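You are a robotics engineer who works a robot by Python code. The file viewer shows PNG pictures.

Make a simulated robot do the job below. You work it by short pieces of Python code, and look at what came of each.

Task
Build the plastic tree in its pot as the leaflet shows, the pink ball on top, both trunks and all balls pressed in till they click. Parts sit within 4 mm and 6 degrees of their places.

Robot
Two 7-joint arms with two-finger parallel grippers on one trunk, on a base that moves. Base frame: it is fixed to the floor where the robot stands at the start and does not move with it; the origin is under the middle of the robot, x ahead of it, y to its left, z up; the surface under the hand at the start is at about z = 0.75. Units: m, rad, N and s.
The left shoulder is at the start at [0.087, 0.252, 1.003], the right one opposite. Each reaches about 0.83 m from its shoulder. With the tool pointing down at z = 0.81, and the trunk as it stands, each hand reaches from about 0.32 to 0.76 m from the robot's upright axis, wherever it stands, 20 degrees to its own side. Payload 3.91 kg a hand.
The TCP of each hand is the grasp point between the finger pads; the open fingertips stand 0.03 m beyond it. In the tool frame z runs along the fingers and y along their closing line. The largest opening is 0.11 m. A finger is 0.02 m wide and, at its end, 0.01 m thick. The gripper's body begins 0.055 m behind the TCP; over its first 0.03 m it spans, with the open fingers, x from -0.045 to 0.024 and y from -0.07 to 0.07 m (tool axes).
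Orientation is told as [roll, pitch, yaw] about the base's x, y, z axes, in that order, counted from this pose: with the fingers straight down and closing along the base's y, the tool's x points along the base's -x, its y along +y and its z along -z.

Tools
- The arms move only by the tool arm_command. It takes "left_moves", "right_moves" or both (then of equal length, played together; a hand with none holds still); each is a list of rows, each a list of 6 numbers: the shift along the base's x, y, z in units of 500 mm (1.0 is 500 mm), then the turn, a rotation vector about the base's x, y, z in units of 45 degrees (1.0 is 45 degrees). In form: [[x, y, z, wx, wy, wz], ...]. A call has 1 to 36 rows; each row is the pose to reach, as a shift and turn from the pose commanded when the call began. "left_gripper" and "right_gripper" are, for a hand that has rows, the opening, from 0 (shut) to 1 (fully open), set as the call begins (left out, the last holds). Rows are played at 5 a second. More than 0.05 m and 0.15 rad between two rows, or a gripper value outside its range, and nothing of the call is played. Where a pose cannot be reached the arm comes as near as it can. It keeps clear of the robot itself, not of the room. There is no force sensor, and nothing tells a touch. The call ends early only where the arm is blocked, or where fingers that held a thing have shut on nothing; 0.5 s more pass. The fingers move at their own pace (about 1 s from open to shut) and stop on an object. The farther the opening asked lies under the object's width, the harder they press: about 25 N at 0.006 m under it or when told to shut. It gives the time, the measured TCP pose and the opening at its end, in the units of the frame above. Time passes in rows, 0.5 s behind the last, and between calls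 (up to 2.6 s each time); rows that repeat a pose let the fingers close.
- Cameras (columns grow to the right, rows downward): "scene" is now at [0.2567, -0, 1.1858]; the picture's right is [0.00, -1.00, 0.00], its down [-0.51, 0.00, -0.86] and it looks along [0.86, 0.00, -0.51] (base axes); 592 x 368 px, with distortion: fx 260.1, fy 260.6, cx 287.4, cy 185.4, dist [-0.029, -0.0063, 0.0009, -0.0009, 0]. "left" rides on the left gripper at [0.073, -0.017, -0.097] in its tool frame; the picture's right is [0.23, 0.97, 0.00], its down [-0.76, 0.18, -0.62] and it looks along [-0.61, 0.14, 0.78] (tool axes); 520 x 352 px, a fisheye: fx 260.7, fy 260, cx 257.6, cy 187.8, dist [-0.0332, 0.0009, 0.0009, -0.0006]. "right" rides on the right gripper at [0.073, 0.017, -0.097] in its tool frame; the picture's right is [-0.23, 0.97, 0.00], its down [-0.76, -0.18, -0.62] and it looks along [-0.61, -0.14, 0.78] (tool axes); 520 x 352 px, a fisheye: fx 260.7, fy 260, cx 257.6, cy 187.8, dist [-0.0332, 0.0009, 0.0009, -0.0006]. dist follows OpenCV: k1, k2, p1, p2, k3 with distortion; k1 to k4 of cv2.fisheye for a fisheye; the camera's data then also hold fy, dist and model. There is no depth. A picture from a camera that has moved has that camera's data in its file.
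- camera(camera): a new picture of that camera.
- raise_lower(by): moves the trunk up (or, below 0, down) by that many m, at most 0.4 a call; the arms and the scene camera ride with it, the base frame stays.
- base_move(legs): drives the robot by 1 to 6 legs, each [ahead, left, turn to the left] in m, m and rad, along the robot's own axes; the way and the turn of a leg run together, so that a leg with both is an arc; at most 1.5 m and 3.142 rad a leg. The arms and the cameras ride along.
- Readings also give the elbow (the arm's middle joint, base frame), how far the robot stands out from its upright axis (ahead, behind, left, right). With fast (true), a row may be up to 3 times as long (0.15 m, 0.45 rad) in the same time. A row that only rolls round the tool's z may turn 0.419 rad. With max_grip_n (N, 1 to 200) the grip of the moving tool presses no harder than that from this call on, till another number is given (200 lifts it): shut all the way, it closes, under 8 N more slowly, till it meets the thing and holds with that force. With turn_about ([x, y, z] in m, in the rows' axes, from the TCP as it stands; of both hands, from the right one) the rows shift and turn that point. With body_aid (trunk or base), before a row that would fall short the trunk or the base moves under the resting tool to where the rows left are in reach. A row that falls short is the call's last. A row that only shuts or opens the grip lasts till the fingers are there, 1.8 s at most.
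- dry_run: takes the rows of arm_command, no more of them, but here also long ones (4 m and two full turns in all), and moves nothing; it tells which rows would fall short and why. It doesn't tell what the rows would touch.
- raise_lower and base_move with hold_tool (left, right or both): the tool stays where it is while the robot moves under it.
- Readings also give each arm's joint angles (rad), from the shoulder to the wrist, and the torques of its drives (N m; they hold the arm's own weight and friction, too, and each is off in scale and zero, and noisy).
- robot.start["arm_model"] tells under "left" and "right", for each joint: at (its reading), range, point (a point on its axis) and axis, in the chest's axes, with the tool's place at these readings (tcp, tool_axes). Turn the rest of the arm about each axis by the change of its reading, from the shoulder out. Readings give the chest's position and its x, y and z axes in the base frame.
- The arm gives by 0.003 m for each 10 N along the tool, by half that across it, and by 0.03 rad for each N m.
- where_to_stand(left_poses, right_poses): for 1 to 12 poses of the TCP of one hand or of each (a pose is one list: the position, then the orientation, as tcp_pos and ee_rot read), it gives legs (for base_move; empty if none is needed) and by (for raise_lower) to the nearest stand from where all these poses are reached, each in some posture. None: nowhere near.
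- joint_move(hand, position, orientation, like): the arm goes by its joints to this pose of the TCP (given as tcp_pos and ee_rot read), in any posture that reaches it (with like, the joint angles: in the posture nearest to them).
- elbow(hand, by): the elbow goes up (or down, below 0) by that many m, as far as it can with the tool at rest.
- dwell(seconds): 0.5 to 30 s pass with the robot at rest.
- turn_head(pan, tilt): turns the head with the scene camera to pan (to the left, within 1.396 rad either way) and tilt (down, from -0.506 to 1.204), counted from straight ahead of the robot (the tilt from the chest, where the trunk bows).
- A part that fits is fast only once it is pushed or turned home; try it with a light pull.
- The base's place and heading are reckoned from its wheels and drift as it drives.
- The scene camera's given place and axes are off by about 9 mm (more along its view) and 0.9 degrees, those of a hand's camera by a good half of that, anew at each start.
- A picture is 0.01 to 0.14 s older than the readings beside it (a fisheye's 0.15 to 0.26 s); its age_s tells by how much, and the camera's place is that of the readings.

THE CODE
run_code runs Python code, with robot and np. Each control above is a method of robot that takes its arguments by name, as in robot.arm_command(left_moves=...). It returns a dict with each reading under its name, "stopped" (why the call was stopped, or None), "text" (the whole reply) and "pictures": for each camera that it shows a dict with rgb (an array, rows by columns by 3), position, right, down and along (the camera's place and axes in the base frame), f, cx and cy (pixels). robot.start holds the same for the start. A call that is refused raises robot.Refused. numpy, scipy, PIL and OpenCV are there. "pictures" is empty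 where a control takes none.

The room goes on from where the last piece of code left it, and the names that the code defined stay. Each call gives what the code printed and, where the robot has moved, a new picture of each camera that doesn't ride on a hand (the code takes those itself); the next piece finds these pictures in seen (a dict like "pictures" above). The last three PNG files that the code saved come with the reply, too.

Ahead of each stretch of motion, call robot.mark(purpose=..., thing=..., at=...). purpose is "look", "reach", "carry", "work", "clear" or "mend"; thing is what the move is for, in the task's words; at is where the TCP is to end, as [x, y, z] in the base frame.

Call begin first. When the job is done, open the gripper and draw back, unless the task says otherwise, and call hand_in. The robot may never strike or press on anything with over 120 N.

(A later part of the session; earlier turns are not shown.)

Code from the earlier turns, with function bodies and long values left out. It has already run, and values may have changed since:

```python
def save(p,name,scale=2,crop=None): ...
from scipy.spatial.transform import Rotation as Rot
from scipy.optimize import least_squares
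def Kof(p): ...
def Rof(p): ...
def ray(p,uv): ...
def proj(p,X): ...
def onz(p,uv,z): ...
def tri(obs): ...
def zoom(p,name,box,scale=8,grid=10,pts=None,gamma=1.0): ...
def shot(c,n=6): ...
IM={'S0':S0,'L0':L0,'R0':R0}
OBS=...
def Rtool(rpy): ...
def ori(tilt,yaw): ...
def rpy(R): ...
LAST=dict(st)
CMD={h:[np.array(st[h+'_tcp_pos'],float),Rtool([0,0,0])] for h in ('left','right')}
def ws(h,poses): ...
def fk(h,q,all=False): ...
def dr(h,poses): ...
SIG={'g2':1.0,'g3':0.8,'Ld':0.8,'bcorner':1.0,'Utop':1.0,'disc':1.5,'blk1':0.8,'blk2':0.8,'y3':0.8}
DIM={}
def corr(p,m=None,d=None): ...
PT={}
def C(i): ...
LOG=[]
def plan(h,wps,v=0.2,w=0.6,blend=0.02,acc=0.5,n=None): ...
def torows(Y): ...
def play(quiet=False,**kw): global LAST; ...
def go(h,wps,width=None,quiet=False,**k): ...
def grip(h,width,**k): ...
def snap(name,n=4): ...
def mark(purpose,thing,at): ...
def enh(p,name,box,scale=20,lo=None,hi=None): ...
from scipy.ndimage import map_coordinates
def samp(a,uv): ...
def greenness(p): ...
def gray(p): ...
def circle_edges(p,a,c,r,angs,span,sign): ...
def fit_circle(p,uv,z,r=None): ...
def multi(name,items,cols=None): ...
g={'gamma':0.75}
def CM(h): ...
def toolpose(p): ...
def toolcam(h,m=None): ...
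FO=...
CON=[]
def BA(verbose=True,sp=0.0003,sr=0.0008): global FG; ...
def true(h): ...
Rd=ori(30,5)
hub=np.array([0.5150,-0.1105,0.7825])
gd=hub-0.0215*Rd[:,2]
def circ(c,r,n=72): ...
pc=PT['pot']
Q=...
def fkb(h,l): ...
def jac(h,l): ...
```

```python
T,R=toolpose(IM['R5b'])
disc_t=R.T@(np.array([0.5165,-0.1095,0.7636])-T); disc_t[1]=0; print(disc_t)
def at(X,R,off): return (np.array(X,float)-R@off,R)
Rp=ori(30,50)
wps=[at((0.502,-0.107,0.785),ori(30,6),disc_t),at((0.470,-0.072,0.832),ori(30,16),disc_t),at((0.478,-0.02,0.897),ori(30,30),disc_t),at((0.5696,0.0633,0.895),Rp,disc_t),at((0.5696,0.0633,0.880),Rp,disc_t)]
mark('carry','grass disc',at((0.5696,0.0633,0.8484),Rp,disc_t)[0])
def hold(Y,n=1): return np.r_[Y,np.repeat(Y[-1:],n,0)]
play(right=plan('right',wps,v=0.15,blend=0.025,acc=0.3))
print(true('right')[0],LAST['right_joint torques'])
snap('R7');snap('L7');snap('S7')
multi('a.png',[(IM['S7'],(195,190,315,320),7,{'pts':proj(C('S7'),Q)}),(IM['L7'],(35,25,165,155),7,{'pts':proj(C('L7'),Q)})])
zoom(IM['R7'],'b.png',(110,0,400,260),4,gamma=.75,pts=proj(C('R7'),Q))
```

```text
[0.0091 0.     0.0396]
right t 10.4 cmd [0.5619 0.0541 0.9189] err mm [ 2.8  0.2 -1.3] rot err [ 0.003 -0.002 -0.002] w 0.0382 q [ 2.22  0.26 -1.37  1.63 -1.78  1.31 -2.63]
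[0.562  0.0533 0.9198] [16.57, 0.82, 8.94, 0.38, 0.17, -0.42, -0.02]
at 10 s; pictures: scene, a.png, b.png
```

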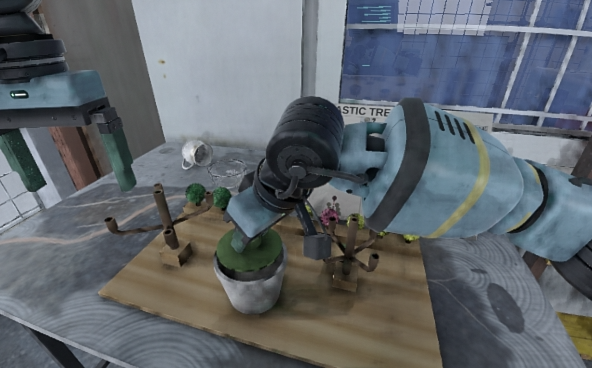

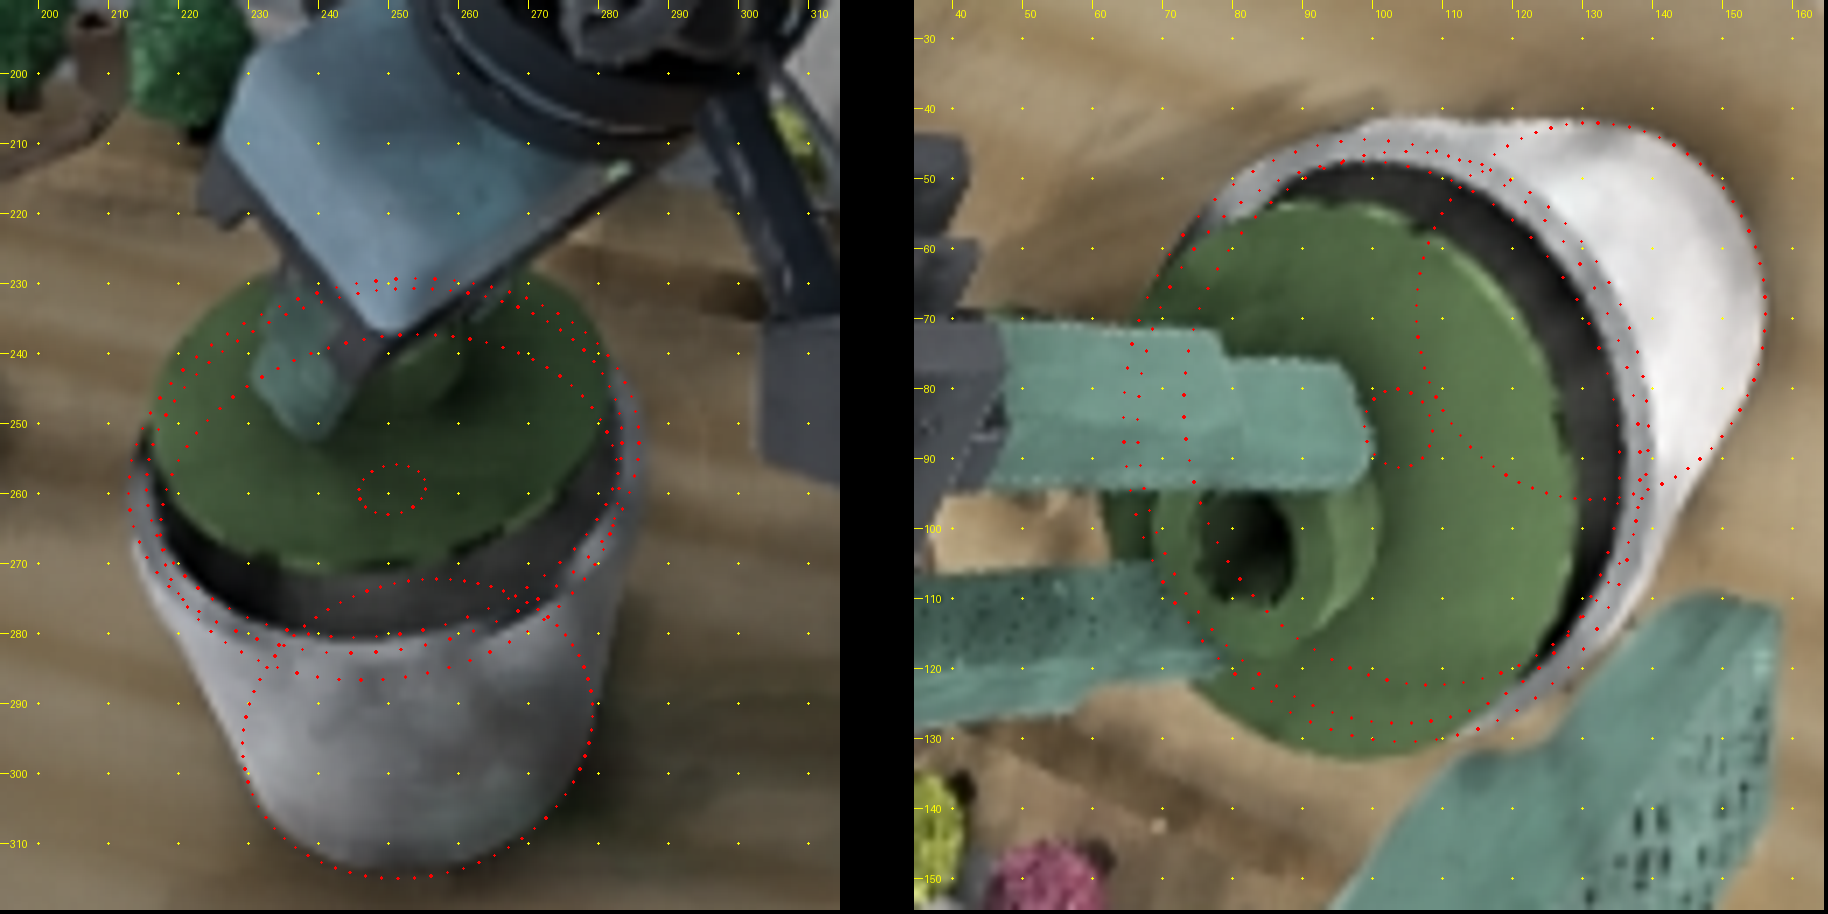

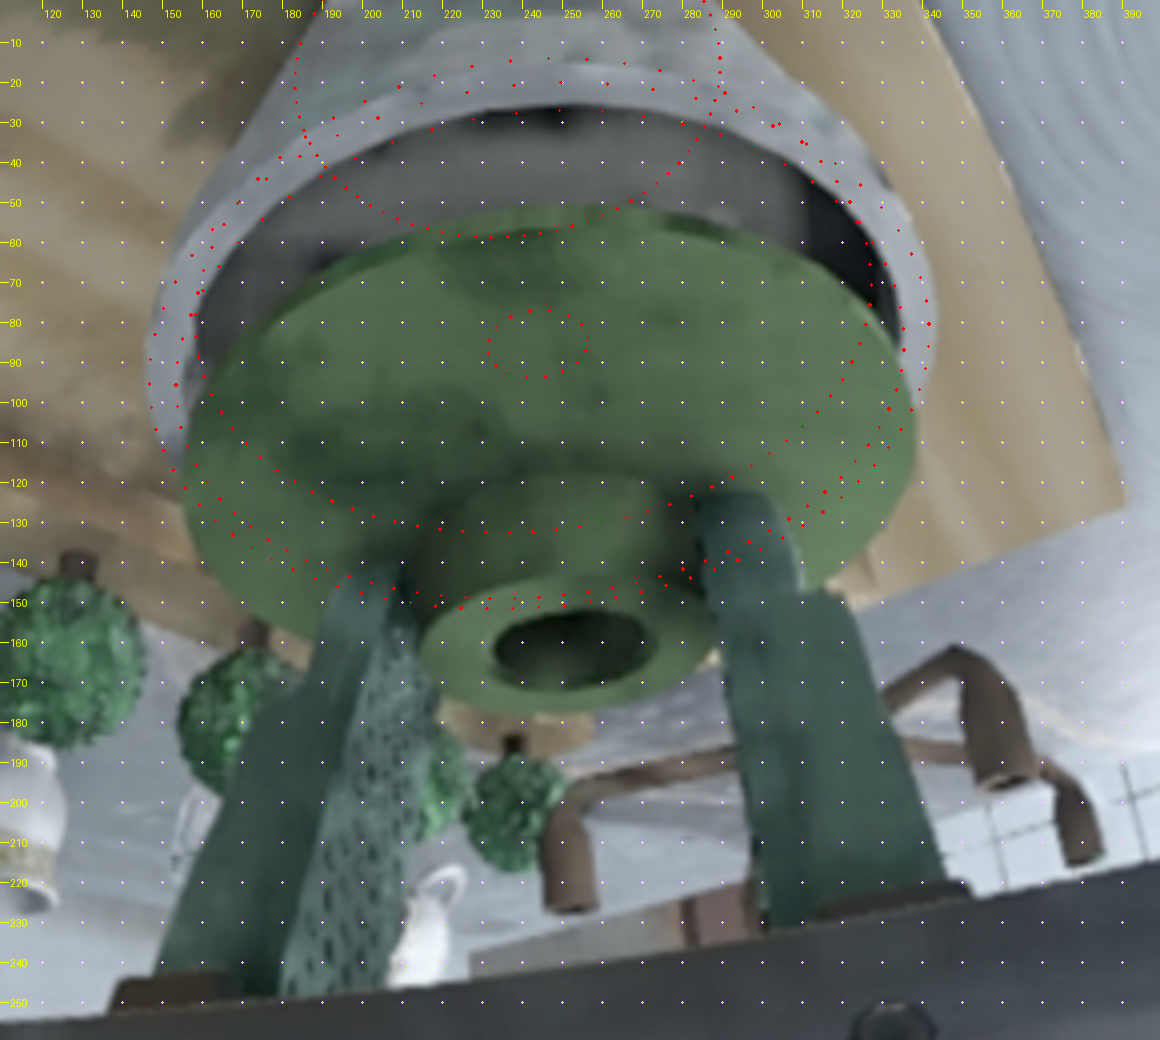

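```python
c0=np.array([0.571,0.065,0.882])
E=[]
for i,angs in (('R7',np.arange(130,335,5)),('L7',np.r_[np.arange(-5,245,5)]),('S7',np.arange(40,330,5))):
    p=C(i); e=circle_edges(p,greenness(p),c0,0.053,angs,0.008,-1); E.append((p,e))
def f(x):
    Rr=Rot.from_rotvec([x[3],x[4],0]).as_matrix(); n=Rr[:,2]; out=[]
    for p,e in E:
        d=ray(p,e[:,:2]); rr=[]
        for dz in (0,0.003):
            c=x[:3]+dz*n; t=((c-p['position'])@n)/(d@n); rr.append(np.linalg.norm(p['position']+d*t[:,None]-c,axis=1))
        out.append((np.min(rr,0)-0.0527)*1000)
    return np.concatenate(out)
s=least_squares(f,np.r_[c0,0,0],loss='soft_l1',f_scale=0.5,x_scale=[.001]*3+[.01]*2); print(s.x,np.median(np.abs(s.fun)))
for i,angs in (('R7',np.arange(150,320,5)),('L7',np.arange(60,230,5)),('S7',np.arange(110,260,5))):
    p=C(i); e=circle_edges(p,gray(p),pc+[0,0,0.015],0.056,angs,0.004,1); print(i,fit_circle(p,e,pc[2]+0.015),fit_circle(p,e,pc[2]+0.015,0.056)[0])
```

```text
[ 0.5706  0.0634  0.878  -0.0109 -0.0054] 0.48497358837266275
R7 (array([0.5677, 0.0621, 0.8634]), np.float64(0.05416737915230038), np.float64(0.09857938295306998)) [0.5692 0.0635 0.8634]
L7 (array([0.5686, 0.0653, 0.8634]), np.float64(0.054529431668896074), np.float64(0.16070089321230593)) [0.5698 0.0642 0.8634]
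S7 (array([0.5675, 0.0621, 0.8634]), np.float64(0.054465438909192476), np.float64(0.15383245290970238)) [0.5692 0.0615 0.8634]
at 10 s; pictures: none, as the robot has not moved
```

```python
p0=CMD['right'][0].copy()
mark('carry','grass disc',p0+[-0.0015,0,-0.0292])
go('right',[(p0+[-0.0015,-0.0003,-0.008],Rp),(p0+[-0.0015,-0.0003,-0.0292],Rp)],v=0.04,acc=0.15,blend=0.005)
print(true('right')[0],LAST['right_joint torques'])
snap('R8');snap('L8');snap('S8')
multi('a.png',[(IM['S8'],(195,200,315,320),5,{'grid':0}),(IM['L8'],(45,25,165,145),5,{'grid':0}),(IM['R8'],(130,20,370,240),2,{'grid':0,'gamma':.75})])
```

```text
right t 12.0 cmd [0.5604 0.0538 0.8897] err mm [ 2.6 -0.5 -0.8] rot err [ 0.004 -0.004 -0.002] w 0.0382 q [ 2.18  0.27 -1.4   1.66 -1.83  1.28 -2.61]
[0.5615 0.055  0.8908] [16.03, 1.73, 8.36, 1.18, 0.09, -0.47, 0.03]
at 12 s; pictures: scene, a.png
```

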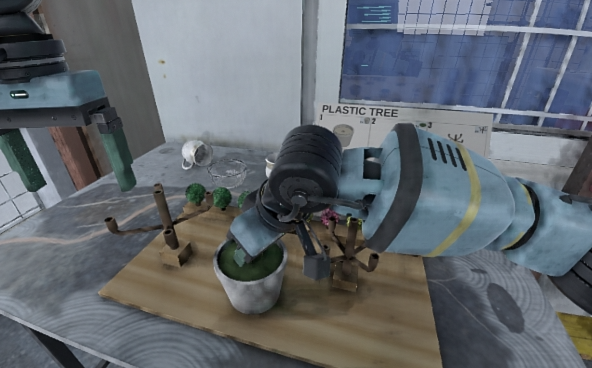

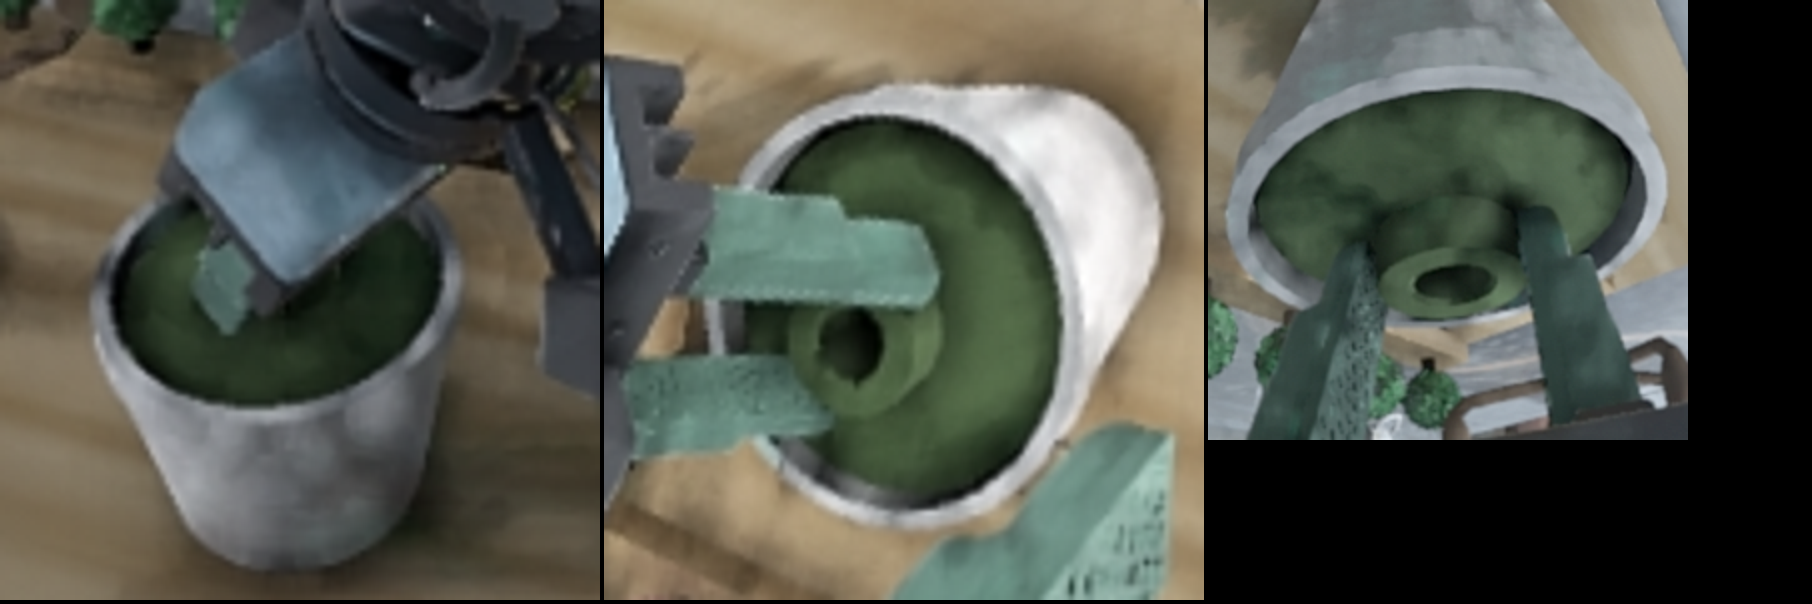

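```python
Z=np.zeros((1,6))
p0=CMD['right'][0].copy()
RW=(np.array([0.545,-0.15,1.025]),ori(28,68))
mark('clear','grass disc',RW[0])
play(right=np.r_[Z,plan('right',[(p0+[-0.008,-0.01,0.055],Rp),((0.545,-0.04,1.01),ori(29,58)),RW],blend=0.04)],right_w=0.058)
RL=ori(20,-17)
gl=np.array([0.656,0.238,0.907])-0.010*RL[:,2]
mark('reach','lower trunk',gl)
go('left',[(gl-0.06*RL[:,2],RL)],width=0.045)
print(true('left')[0])
snap('R9');snap('L9');snap('S9')
save(IM['R9'],'a.png',2.5);save(IM['L9'],'b.png',2.5)
```

```text
Traceback (most recent call last):
  File "code21", line 6, in <module>
    play(right=np.r_[Z,plan('right',[(p0+[-0.008,-0.01,0.055],Rp),((0.545,-0.04,1.01),ori(29,58)),RW],blend=0.04)],right_w=0.058)
    ~~~~^^^^^^^^^^^^^^^^^^^^^^^^^^^^^^^^^^^^^^^^^^^^^^^^^^^^^^^^^^^^^^^^^^^^^^^^^^^^^^^^^^^^^^^^^^^^^^^^^^^^^^^^^^^^^^^^^^^^^^^^^
  File "code8", line 34, in play
    raise RuntimeError(d)
RuntimeError: right hand would fall short: row 8, 9, 10 (row 8: joint 7 at its end (1 is at the shoulder); short by 0.031 m and 0.052 rad; another posture of the arm reaches the last pose; with body_aid the robot looks for a place from which the rows are in reach)
at 12 s; pictures: scene
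```

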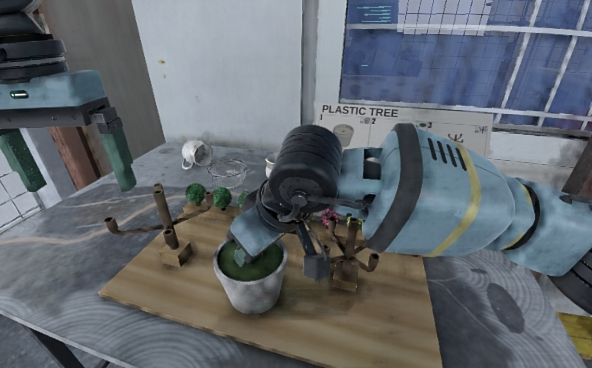

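```python
def ok(h,Y): return robot.dry_run(**{h+'_moves':torows(Y)})['text']
for pos in ((0.50,-0.12,1.02),(0.47,-0.11,1.02),(0.47,-0.11,1.06),(0.45,-0.11,1.04)):
  for t in (20,28):
    best=None
    for y in (70,65,60,55,50,45):
        if 'every' in ok('right',plan('right',[(p0+[-0.008,-0.01,0.055],Rp),(pos,ori(t,y))],blend=0.04)): best=y;break
    print(pos,t,best,np.degrees(np.arctan2(0.063-pos[1],0.569-pos[0])).round())
```

```text
(0.5, -0.12, 1.02) 20 65 69.0
(0.5, -0.12, 1.02) 28 65 69.0
(0.47, -0.11, 1.02) 20 70 60.0
(0.47, -0.11, 1.02) 28 70 60.0
(0.47, -0.11, 1.06) 20 70 60.0
(0.47, -0.11, 1.06) 28 70 60.0
(0.45, -0.11, 1.04) 20 70 55.0
(0.45, -0.11, 1.04) 28 70 55.0
at 12 s; pictures: scene
```

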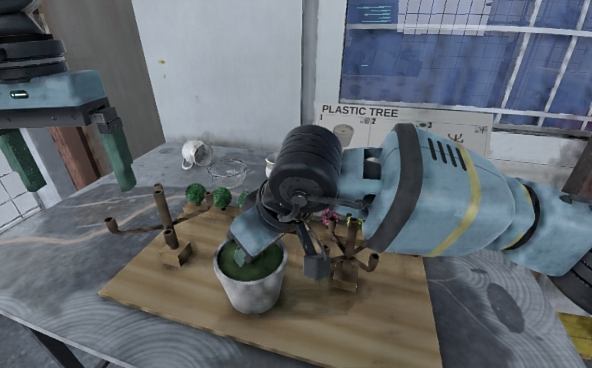

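```python
RW=(np.array([0.475,-0.11,1.02]),ori(30,66))
mark('clear','grass disc',RW[0])
play(right=np.r_[Z,plan('right',[(p0+[-0.008,-0.01,0.06],Rp),RW],blend=0.04)],right_w=0.075)
RL=ori(20,-17)
gl=np.array([0.656,0.238,0.907])-0.010*RL[:,2]
mark('reach','lower trunk',gl)
go('left',[(gl-0.06*RL[:,2],RL)],width=0.045)
print(true('left')[0])
snap('R9');snap('L9');snap('S9')
save(IM['R9'],'a.png',2.5);save(IM['L9'],'b.png',2.5)
```

```text
right t 14.9 cmd [ 0.475 -0.11   1.02 ] err mm [ 1.5  1.  -0.5] rot err [ 0.004 -0.004 -0.002] w 0.0751 q [ 2.29  0.74 -1.1   2.   -1.36  1.5  -2.96]
left t 16.6 cmd [0.6331 0.245  0.9728] err mm [-0.4  0.7  1.8] rot err [ 0.002 -0.    -0.005] w 0.0449 q [ 2.39  0.74 -1.42  1.52  1.54 -1.55  0.48]
[0.6341 0.244  0.9757]
at 17 s; pictures: scene, a.png, b.png
```

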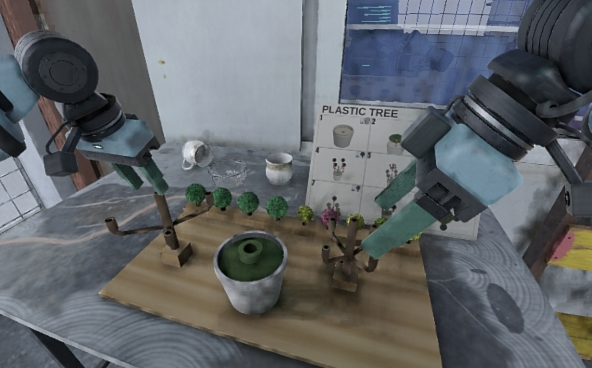

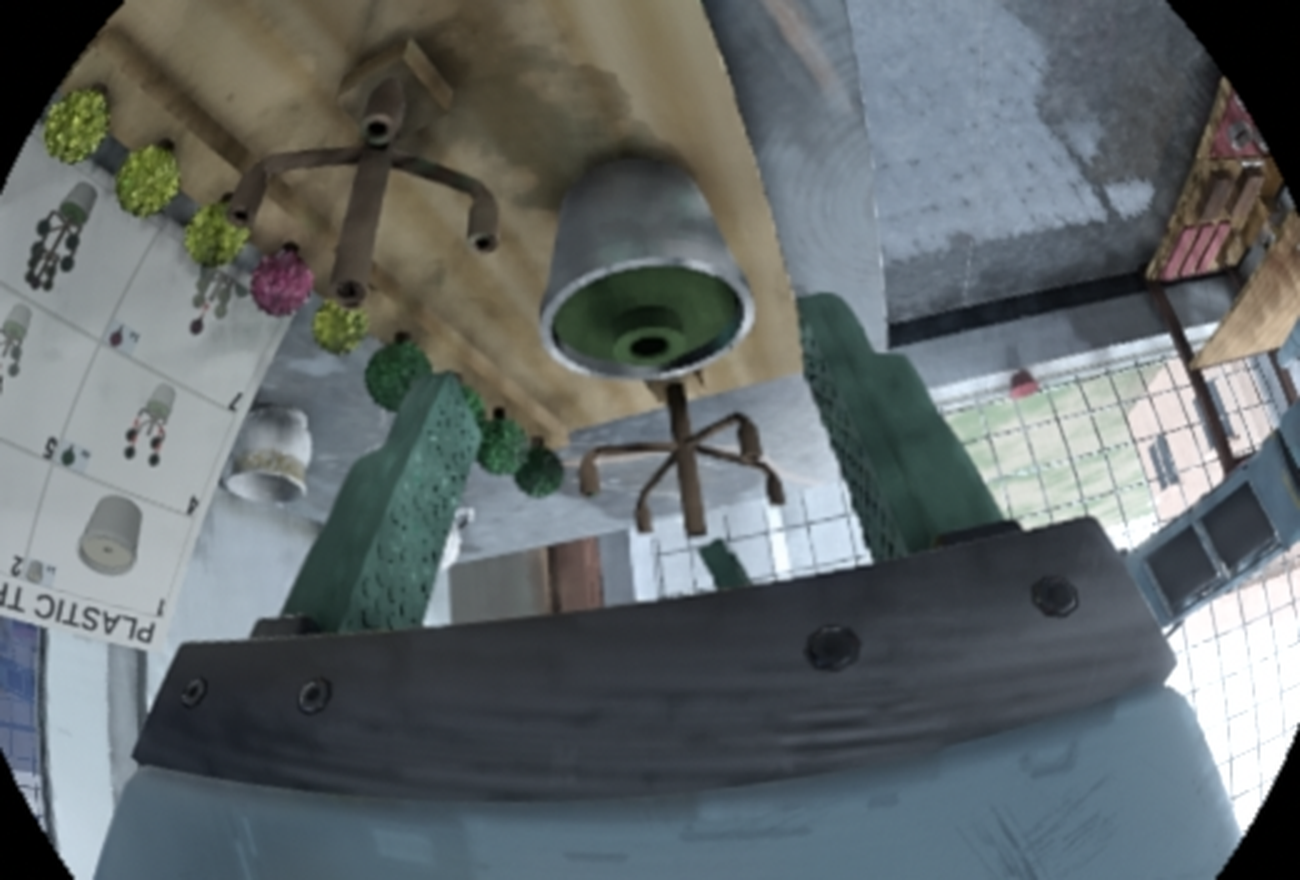

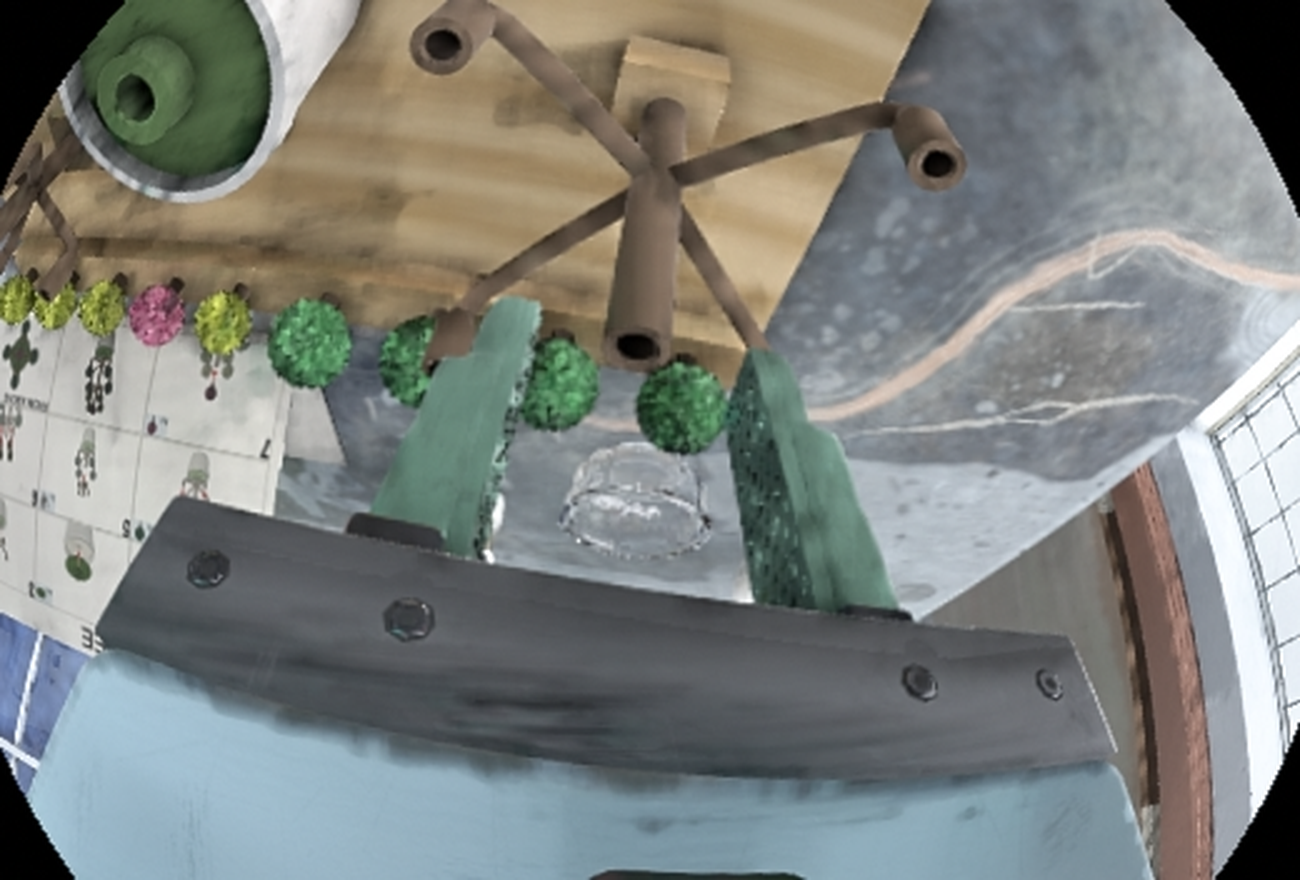

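```python
from scipy import ndimage as ndi
def hole(p,X,rad=0.0045,search=3.0,uv=None):
    """centre of the dark blob near the picture of X"""
    uv=proj(p,X)[0] if uv is None else np.array(uv,float); rp=rad/np.linalg.norm(X-p['position'])*260
    S=4; h=int(rp*1.5+search+3); x0,y0=int(round(uv[0]))-h,int(round(uv[1]))-h
    yy,xx=np.mgrid[0:2*h*S+1,0:2*h*S+1]/S
    a=map_coordinates(gray(p),[yy+y0,xx+x0],order=3,mode='nearest')
    b=ndi.gaussian_filter(a,S*rp*0.35); b[np.hypot(xx+x0-uv[0],yy+y0-uv[1])>search]=1e9
    k=np.unravel_index(b.argmin(),b.shape); d=np.hypot(xx-xx[k],yy-yy[k])
    lo=a[k]; hi=np.percentile(a[(d>rp*1.15)&(d<rp*1.6+0.5)],40)
    m=(a<lo+0.5*(hi-lo))&(d<rp*1.5+0.5); lab,_=ndi.label(m)
    if lab[k]==0: return uv*np.nan
    m=lab==lab[k]
    return np.array([xx[m].mean()+x0,yy[m].mean()+y0])
def ball(p,X,r,fix=False,its=3,ret=False):
    a=p['rgb'].astype(float); a=(a+2)/(a.sum(2,keepdims=True)+6); ch=[a[...,1]-a[...,0],(a[...,0]+a[...,1])/2-a[...,2]]
    ch[1]=ch[1]*0.6
    d=X-p['position']; al=np.arcsin(r/np.linalg.norm(d)); d=d/np.linalg.norm(d); al0=al
    for it in range(its):
        e1=np.cross(d,[0,0,1.]); e1/=np.linalg.norm(e1); e2=np.cross(e1,d)
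        tt=np.linspace(0,2*np.pi,72,endpoint=False); ff=np.linspace(0,1.35,82)
        D=d*np.cos(al*ff)[None,:,None]+(np.cos(tt)[:,None,None]*e1+np.sin(tt)[:,None,None]*e2)*np.sin(al*ff)[None,:,None]
        uv=proj(p,p['position']+D.reshape(-1,3)); c=np.stack([samp(x,uv) for x in ch],1).reshape(72,82,2)
        ci=np.median(c[:,:40].reshape(-1,2),0); pts=[]
        for k in range(72):
            co=c[k,-9:].mean(0); dv=ci-co
            if np.linalg.norm(dv)<0.055: continue
            s=(c[k]-co)@dv/(dv@dv); j=np.where(s>0.5)[0]
            if len(j) and 40<j[-1]<76: pts.append(D[k,j[-1]])
        pts=np.array(pts)
        if len(pts)<15: return None
        def f(x):
            dd=d+x[0]*e1+x[1]*e2; dd/=np.linalg.norm(dd)
            return np.r_[(np.arccos(np.clip(pts@dd,-1,1))-x[2])*260,np.full(10,(x[2]-al0)*260*(3 if fix else 0.3))]
        s=least_squares(f,[0,0,al],loss='cauchy' if it else 'soft_l1',f_scale=0.5,x_scale=0.003)
        d=d+s.x[0]*e1+s.x[1]*e2; d/=np.linalg.norm(d); al=s.x[2]
    out=proj(p,p['position']+d)[0],np.sin(al)*np.linalg.norm(X-p['position']),int((np.abs(s.fun[:-10])<max(0.8,al*260*0.04)).sum())
    return out+(proj(p,p['position']+pts),) if ret else out
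PT['g1']=PT['g2']+(PT['g2']-PT['g3']); PT['g4']=PT['g3']-(PT['g2']-PT['g3']); PT['y4']=2*PT['y3']-PT['y2']
RB={'g1':.022,'g2':.022,'g3':.022,'g4':.022,'y1':.017,'y2':.017,'y3':.017,'y4':.017,'pink':.0185}
vis={'S9':['g1','g2','g3','g4','y1','pink'],'S4':['y1','y3','y4','g1','g2','g3','g4'],'L9':['g1','g2','g4','y1','pink','y2'],'R9':['y4','y3','y2','pink','y1','g1'],'L0':['y1','pink','y2','y3'],'R7':['g4','g1']}
for k in RB: OBS[k]=[]; SIG[k]=0.4
for i,ks in vis.items():
    for k in ks:
        b=ball(C(i),PT[k],RB[k])
        if b is not None:
            print(i,k,b[0].round(1),(b[0]-proj(C(i),PT[k])[0]).round(1),round(b[1],4),b[2])
            if b[2]>30: OBS[k].append((i,b[0]))
PT['hub']=PT['pot']+[0,0,0.027]; PT['Ud']=PT['Ub']+PT['Uc']-PT['Ua']
for k,ims in {'Ltop':['L9','S9'],'La':['L9','S9'],'Lb':['L9','S9'],'Ua':['R9'],'Ub':['R9'],'Utop':['R9'],'Ud':['R9','S0','S1'],'hub':['R9','S9']}.items():
    for i in ims:
        uv=hole(C(i),PT[k],{'hub':0.0105,'Ltop':0.0055}.get(k,0.004),search=5 if i[0]!='S' else 2); print(i,k,uv.round(1),(uv-proj(C(i),PT[k])[0]).round(1)); OBS.setdefault(k,[]).append((i,uv))
def obsin(i): return [uv for k in OBS for ii,uv in OBS[k] if ii==i]
zoom(IM['L9'],'a.png',(0,0,400,200),4,pts=obsin('L9'),grid=20)
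zoom(IM['R9'],'b.png',(0,10,330,230),5,pts=obsin('R9'),gamma=.75,grid=20)
```

```text
S9 g1 [195.6 192.9] [-0.2 -0.9] 0.0234 69
S9 g2 [221.4 197.5] [ 0.4 -0.3] 0.0234 58
S9 g3 [247.8 202. ] [0.1 0.1] 0.0243 68
S9 g4 [276.6 206.7] [0.7 0.4] 0.0251 71
S9 y1 [304.7 213.3] [ 0.2 -0.2] 0.0172 68
S9 pink [329.1 217.5] [-0.1  0.5] 0.0204 57
S4 y1 [304.5 213.5] [ 0.  -0.1] 0.0177 66
S4 y3 [381.9 226.7] [-0.4  0.2] 0.0188 58
S4 y4 [410.  231.8] [-1.   0.4] 0.0187 72
S4 g1 [195.6 193.1] [-0.3 -0.9] 0.0234 69
S4 g2 [221.7 197.6] [ 0.6 -0.3] 0.023 56
S4 g3 [247.8 202. ] [ 0.1 -0.1] 0.0242 67
S4 g4 [276.6 206.8] [0.7 0.4] 0.025 71
L9 g1 [272.2 162.5] [0.2 2.8] 0.0246 61
L9 g2 [220.8 153.1] [0.2 2.1] 0.0247 47
L9 g4 [123.6 136.9] [-1.2 -0.1] 0.0254 70
L9 y1 [ 88.6 128.6] [0.3 0.1] 0.0189 72
L9 pink [ 62.2 125.6] [-0.3 -0.8] 0.0198 63
L9 y2 [ 40.8 122.6] [ 0.2 -1.1] 0.0185 64
R9 y4 [30.3 49.5] [-0.1  1.4] 0.0189 66
R9 y3 [58.7 71.6] [-0.2  0.7] 0.0189 64
R9 y2 [85.8 93.1] [-0.9  0.7] 0.0183 56
R9 pink [112.2 112.7] [-0.1  0.6] 0.0191 60
R9 y1 [135.1 129.6] [-0.9  1.3] 0.0176 57
R9 g1 [214.7 188.4] [-0.6  2.5] 0.0226 55
L0 y1 [ 74.9 165.1] [-0.4 -0.5] 0.0174 49
L0 pink [ 53.2 154.9] [ 0.1 -0.4] 0.0196 66
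L0 y2 [ 34.1 144.2] [ 0.5 -0.4] 0.0194 70
L0 y3 [ 16.6 134.7] [ 0.5 -0.2] 0.0188 70
R7 g4 [125.5 165.3] [-0.6  0.7] 0.0249 70
R7 g1 [239.6 203.5] [-0.1  2.2] 0.0237 36
L9 Ltop [254.4 138.2] [0.  1.8]
S9 Ltop [155.4 192.5] [-2.2  0.4]
L9 La [176.7  17.4] [ 2.4 -0.2]
S9 La [167.6 232.3] [0.1 0.1]
L9 Lb [374.8  65.2] [0.9 3.2]
S9 Lb [108.3 220.1] [-0.4  0.7]
R9 Ua [193.1  96.9] [0.2 0.4]
R9 Ub [150.3  51.4] [-0.6  1.1]
R9 Utop [139.  115.8] [ 0.8 -0.1]
R9 Ud [96.1 85.7] [0.4 0.3]
S0 Ud [374.1 225.7] [-0.5  0.1]
S1 Ud [374.4 225.5] [-0.3  0.1]
R9 hub [259.3 138.2] [-0.3  0.7]
S9 hub [249.5 248.1] [0.2 0.2]
at 17 s; pictures: a.png, b.png
```

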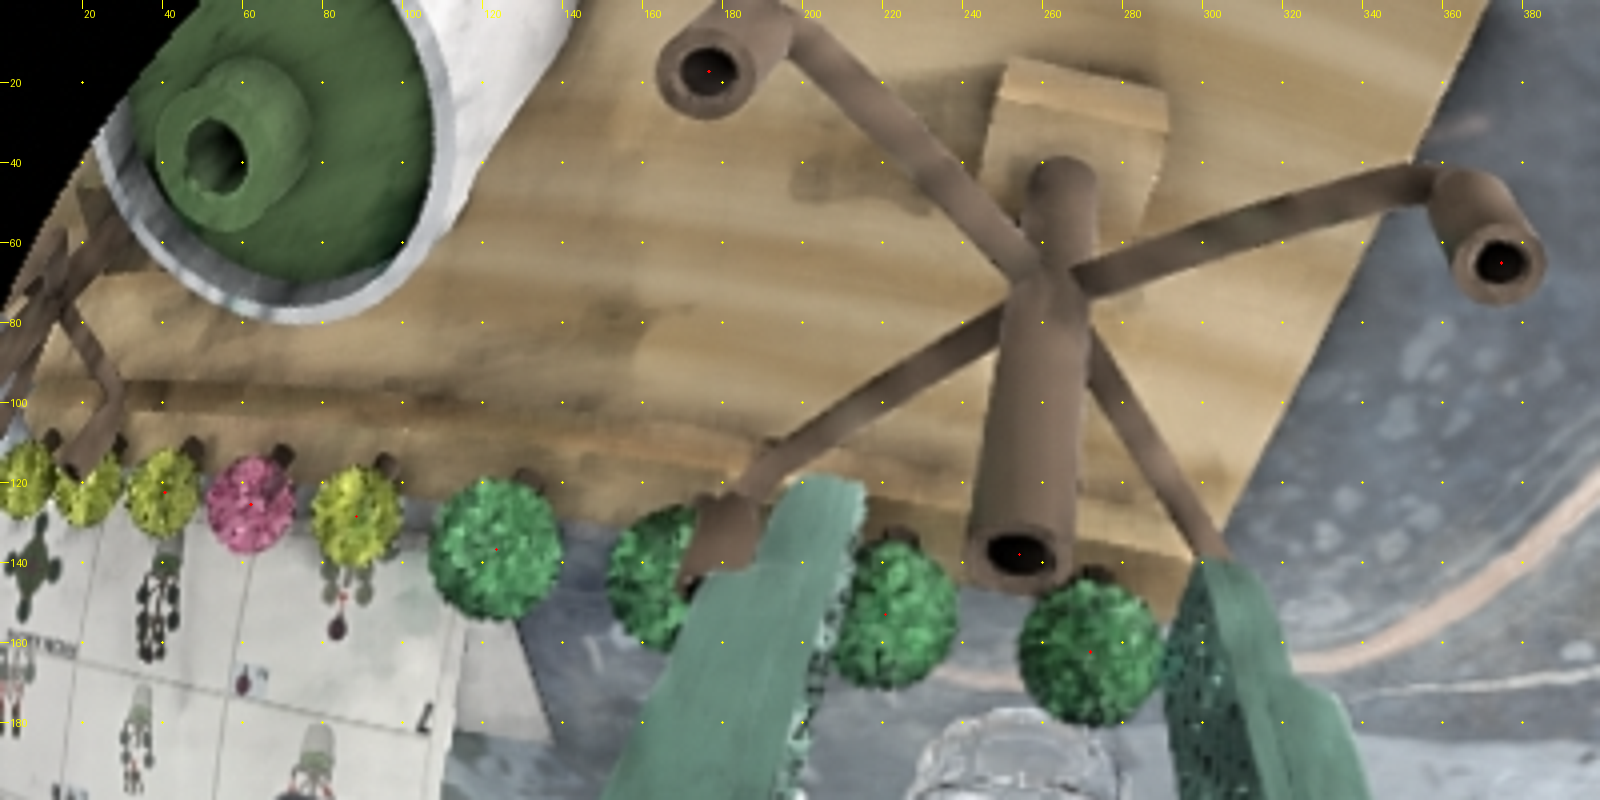

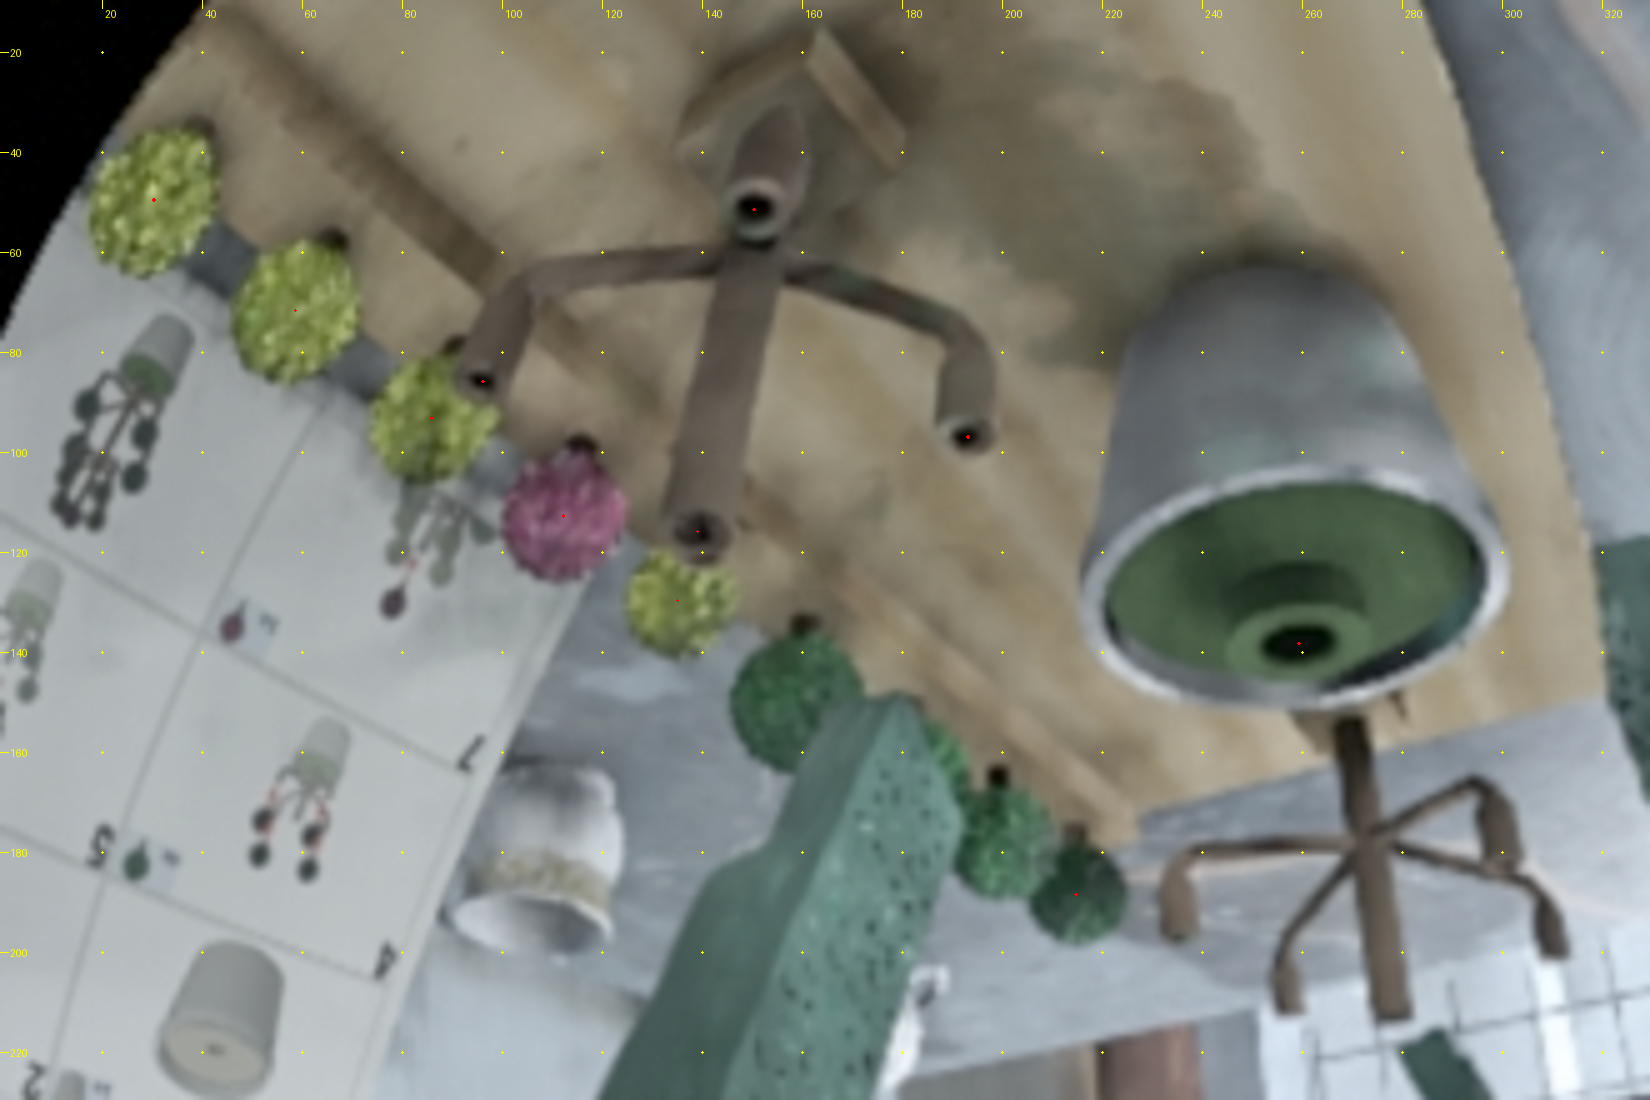

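```python
OBS['Ltop']=[o for o in OBS['Ltop'] if o[0]!='S9']
OBS['Ltop'].append(('R9',(278.3,212.6)))
OBS['hub'].append(('L9',(53.3,38.6)))
OBS['blk1'].append(('L9',(251.3,14.3))); OBS['blk2'].append(('L9',(248.8,24.3)))
OBS['g3'].append(('L0',(138.5,197.5))); OBS['g3'].append(('L9',(167.3,144.3))); OBS['g3'].append(('R7',(172,180.5))); SIG['g3']=0.7
OBS['Lc'].append(('R9',(235.6,196.5))); OBS['Lc'].append(('R7',(252.3,226.3))); OBS['Ld'].append(('R9',(257.6,211.8)))
OBS['g1']=[o for o in OBS['g1'] if o[0]!='R7']
FO['left']+=[(.045,-1,1,215.8,120.3),(.045,1,1,298.3,139.3)]
CON.append((lambda D:np.array([D[k][2]-D['g4'][2] for k in('g1','g2','g3')]+[D['y4'][2]-D['y1'][2]]),0.0004))
import time; t=time.time(); BA(sp=0.0005,sr=0.0015); print(time.time()-t)
for k in DIM: print(k,(DIM[k]*1000).round(1))
```

```text
scene [ 0.0007  0.0069  0.0038 -0.0029 -0.0037  0.0069] +- [0.0015 0.0015 0.0011 0.003  0.0027 0.0016]
left [ 0.0013  0.003   0.0007 -0.0077  0.0055 -0.0033] +- [0.0004 0.0007 0.0008 0.003  0.0026 0.0018]
right [ 0.0042  0.0015  0.0038 -0.0034 -0.0025 -0.0031] +- [0.0004 0.0006 0.0008 0.0022 0.0023 0.0021]
finger [0.0098 0.001  0.0295] res 3.2
pot [0.5705 0.0638 0.8483] +- [1.  0.8 1.4] S0(-0.0,0.1) L0(-0.0,0.1)
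Ltop [0.6571 0.2387 0.9301] +- [1.  0.5 1. ] S0(-0.3,-0.0) L0(-0.3,0.1) L9(0.1,-0.2) R9(-0.3,0.2)
La [0.5805 0.1968 0.9   ] +- [0.6 0.5 1. ] S0(-0.1,0.4) L0(0.4,-0.1) L9(-0.2,0.3) S9(-0.1,0.2)
Lb [0.6155 0.3163 0.8995] +- [0.9 0.7 1.3] S0(0.2,-0.2) L0(0.2,0.2) L9(0.1,-0.4) S9(0.4,-0.5)
Lc [0.699  0.1614 0.9003] +- [0.9 0.6 0.9] S0(0.2,0.3) L0(0.2,0.0) R9(0.1,0.1) R7(-0.1,0.1)
Ld [0.7336 0.2809 0.9   ] +- [1.9 1.2 1.3] S0(0.0,0.1) L0(-0.0,0.1) R9(0.0,-0.1)
bcorner [0.5682 0.361  0.7632] +- [1.7 1.7 1.8] S0(-0.8,-0.2) L0(-0.5,-0.5) R0(0.1,1.1)
blk1 [0.6318 0.2234 0.7633] +- [1.4 0.9 1.8] S0(0.6,0.2) L0(-0.5,0.1) L9(0.6,-0.2)
blk2 [0.633  0.2232 0.793 ] +- [1.6 0.8 2.8] S0(-0.1,0.1) L0(-0.2,-0.0) L9(0.1,0.1)
Ua [ 0.5709 -0.0604  0.8763] +- [0.8 0.6 0.9] S0(0.3,0.0) L0(0.1,-0.2) R0(0.1,-0.1) S1(-0.3,0.1) R9(-0.3,0.2)
Ub [ 0.5495 -0.1345  0.8764] +- [0.9 0.6 1. ] S0(0.1,-0.2) L0(0.5,-0.2) R0(0.4,0.5) S1(0.3,-0.1) R9(0.1,-0.3)
Uc [ 0.6456 -0.0822  0.8757] +- [1.2 0.9 1.1] S0(-0.3,-0.1) L0(-0.2,-0.0) S1(0.1,0.0)
Utop [ 0.5973 -0.108   0.911 ] +- [1.6 1.  1.5] S0(-0.5,-0.1) L0(0.3,-0.8) S1(0.4,0.4) R9(-0.4,0.6)
y1 [ 0.7452 -0.0383  0.8135] +- [1.3 0.8 1.2] S9(-0.0,0.3) S4(0.2,0.3) L9(0.0,-0.1) R9(-0.1,-0.4) L0(0.3,0.6)
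pink [ 0.7284 -0.0927  0.8147] +- [1.3 0.8 1.3] S9(0.0,-0.0) L9(0.1,-0.1) R9(-0.0,0.1) L0(-0.2,-0.1)
y2 [ 0.7129 -0.1486  0.8133] +- [1.4 1.  1.2] L9(-0.1,0.3) R9(0.3,-0.0) L0(-0.4,0.1)
y3 [ 0.696  -0.2039  0.8134] +- [1.4 1.  1.2] S4(-0.0,0.1) R9(0.0,0.2) L0(-0.3,-0.0)
g3 [0.7835 0.0982 0.8212] +- [1.7 1.  1.2] S9(0.2,0.0) S4(0.2,0.2) L0(-1.0,-0.2) L9(1.9,-0.7) R7(-0.2,0.3)
disc [ 0.48   -0.1669  0.7898] +- [1.4 0.6 1.8] R0(0.1,0.1) R1(0.1,-0.1)
g2 [0.8062 0.1689 0.8209] +- [1.7 0.8 1.2] S9(-0.2,-0.3) S4(-0.4,-0.2) L9(-0.3,-0.0)
discC [ 0.48   -0.1668  0.766 ] +- [1.4 0.6 1.9] R0(-0.2,-0.2) R1(0.0,-0.0) S1(-0.0,-0.2)
bc2 [ 0.4012 -0.212   0.7632] +- [1.  0.9 1.9] R0(-0.0,0.6) R1(0.0,-0.3)
ublk [ 0.57   -0.1232  0.7632] +- [1.8 0.8 1.8] R1(-0.2,0.3) S1(-0.3,-0.1) R0(0.0,-0.8)
y4hole [ 0.6781 -0.259   0.7866] +- [8.4 4.4 7.9] S1(0.0,0.1) R0(0.0,0.1)
g1 [0.8264 0.24   0.8212] +- [1.8 1.  1.2] S9(0.1,0.1) S4(0.1,0.1) L9(0.2,0.1) R9(-0.1,-0.4)
g4 [0.7638 0.028  0.8211] +- [1.4 0.8 1.2] S9(-0.2,-0.2) S4(-0.2,-0.1) L9(-0.1,-0.0) R7(-0.1,-0.1)
y4 [ 0.6796 -0.2594  0.8134] +- [1.5 1.2 1.3] S4(0.1,-0.3) R9(0.1,-0.1)
Ud [ 0.623  -0.1556  0.8756] +- [1.5 0.7 1.4] R9(-0.1,0.2) S0(0.1,0.2) S1(-0.0,0.3)
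hub [0.5709 0.0641 0.874 ] +- [0.7 0.7 0.9] R9(0.2,-0.3) S9(-0.2,0.2) L9(-0.0,0.4)
cost 54.71530870933593 153
1.1256110668182373
L0 [ 0.2  0.1 -0.1 -1.  -0.9  1.2]
R0 [ 0.2  0.4 -0.1 -1.2  0.7 -0.1]
S0 [ 0.   0.  -0.  -0.1  0.  -0. ]
R1 [ 0.1 -0.2 -0.2  0.4  0.   0.3]
S1 [ 0. -0.  0.  0.  0. -0.]
L9 [-0.1 -0.2 -0.1  0.7  1.6 -2.2]
R7 [-0.3  0.1 -0.1 -0.3 -0.9  0.1]
R9 [-0.2 -0.2  0.1  1.  -0.5  0.5]
S4 [-0. -0. -0.  0. -0. -0.]
S9 [-0.  -0.   0.   0.  -0.   0.1]
at 17 s; pictures: none, as the robot has not moved
```

```python
def terr(h):
    T,R=true(h); print(h,'true',T,'err',((T-CMD[h][0])*1000).round(1),Rot.from_matrix(R@CMD[h][1].T).as_rotvec().round(4),'fk',((fkb(h,LAST)[0]-CMD[h][0])*1000).round(1),'tau',LAST[h+'_joint torques']); return T,R
terr('left')
gl=np.array([0.6571,0.2388,0.908])-0.010*RL[:,2]
mark('reach','lower trunk',gl)
go('left',[(gl+[-0.0005,0.0005,-0.001],RL)],v=0.1,acc=0.25)
T,R=terr('left')
snap('L10');snap('S10');snap('R10')
print('trunk in tool',R.T@(np.array([0.6571,0.2388,0.908])-T))
zoom(IM['L10'],'a.png',(40,0,480,260),3,pts=proj(C('L10'),[PT[k] for k in('Ltop','La','Lb','Lc','Ld','blk1','blk2')]),grid=20)
```

```text
left true [0.6341 0.244  0.9757] err [ 1.  -1.   2.9] [ 0.0007 -0.0007 -0.0045] fk [0.4 0.9 2.8] tau [17.51, -0.1, 8.21, -0.46, -0.12, 0.33, 0.01]
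left t 18.2 cmd [0.6533 0.2403 0.9164] err mm [-0.8  1.2  0.1] rot err [-0.001  0.    -0.005] w 0.0449 q [ 2.29  0.72 -1.44  1.49  1.47 -1.46  0.47]
left true [0.6536 0.2414 0.9171] err [0.3 1.1 0.7] [-0.0002  0.0004 -0.0053] fk [-0.2  2.5  1.5] tau [18.19, 0.37, 8.11, 0.33, -0.13, 0.32, 0.08]
trunk in tool [-0.0008 -0.0015  0.0099]
at 18 s; pictures: scene, a.png
```

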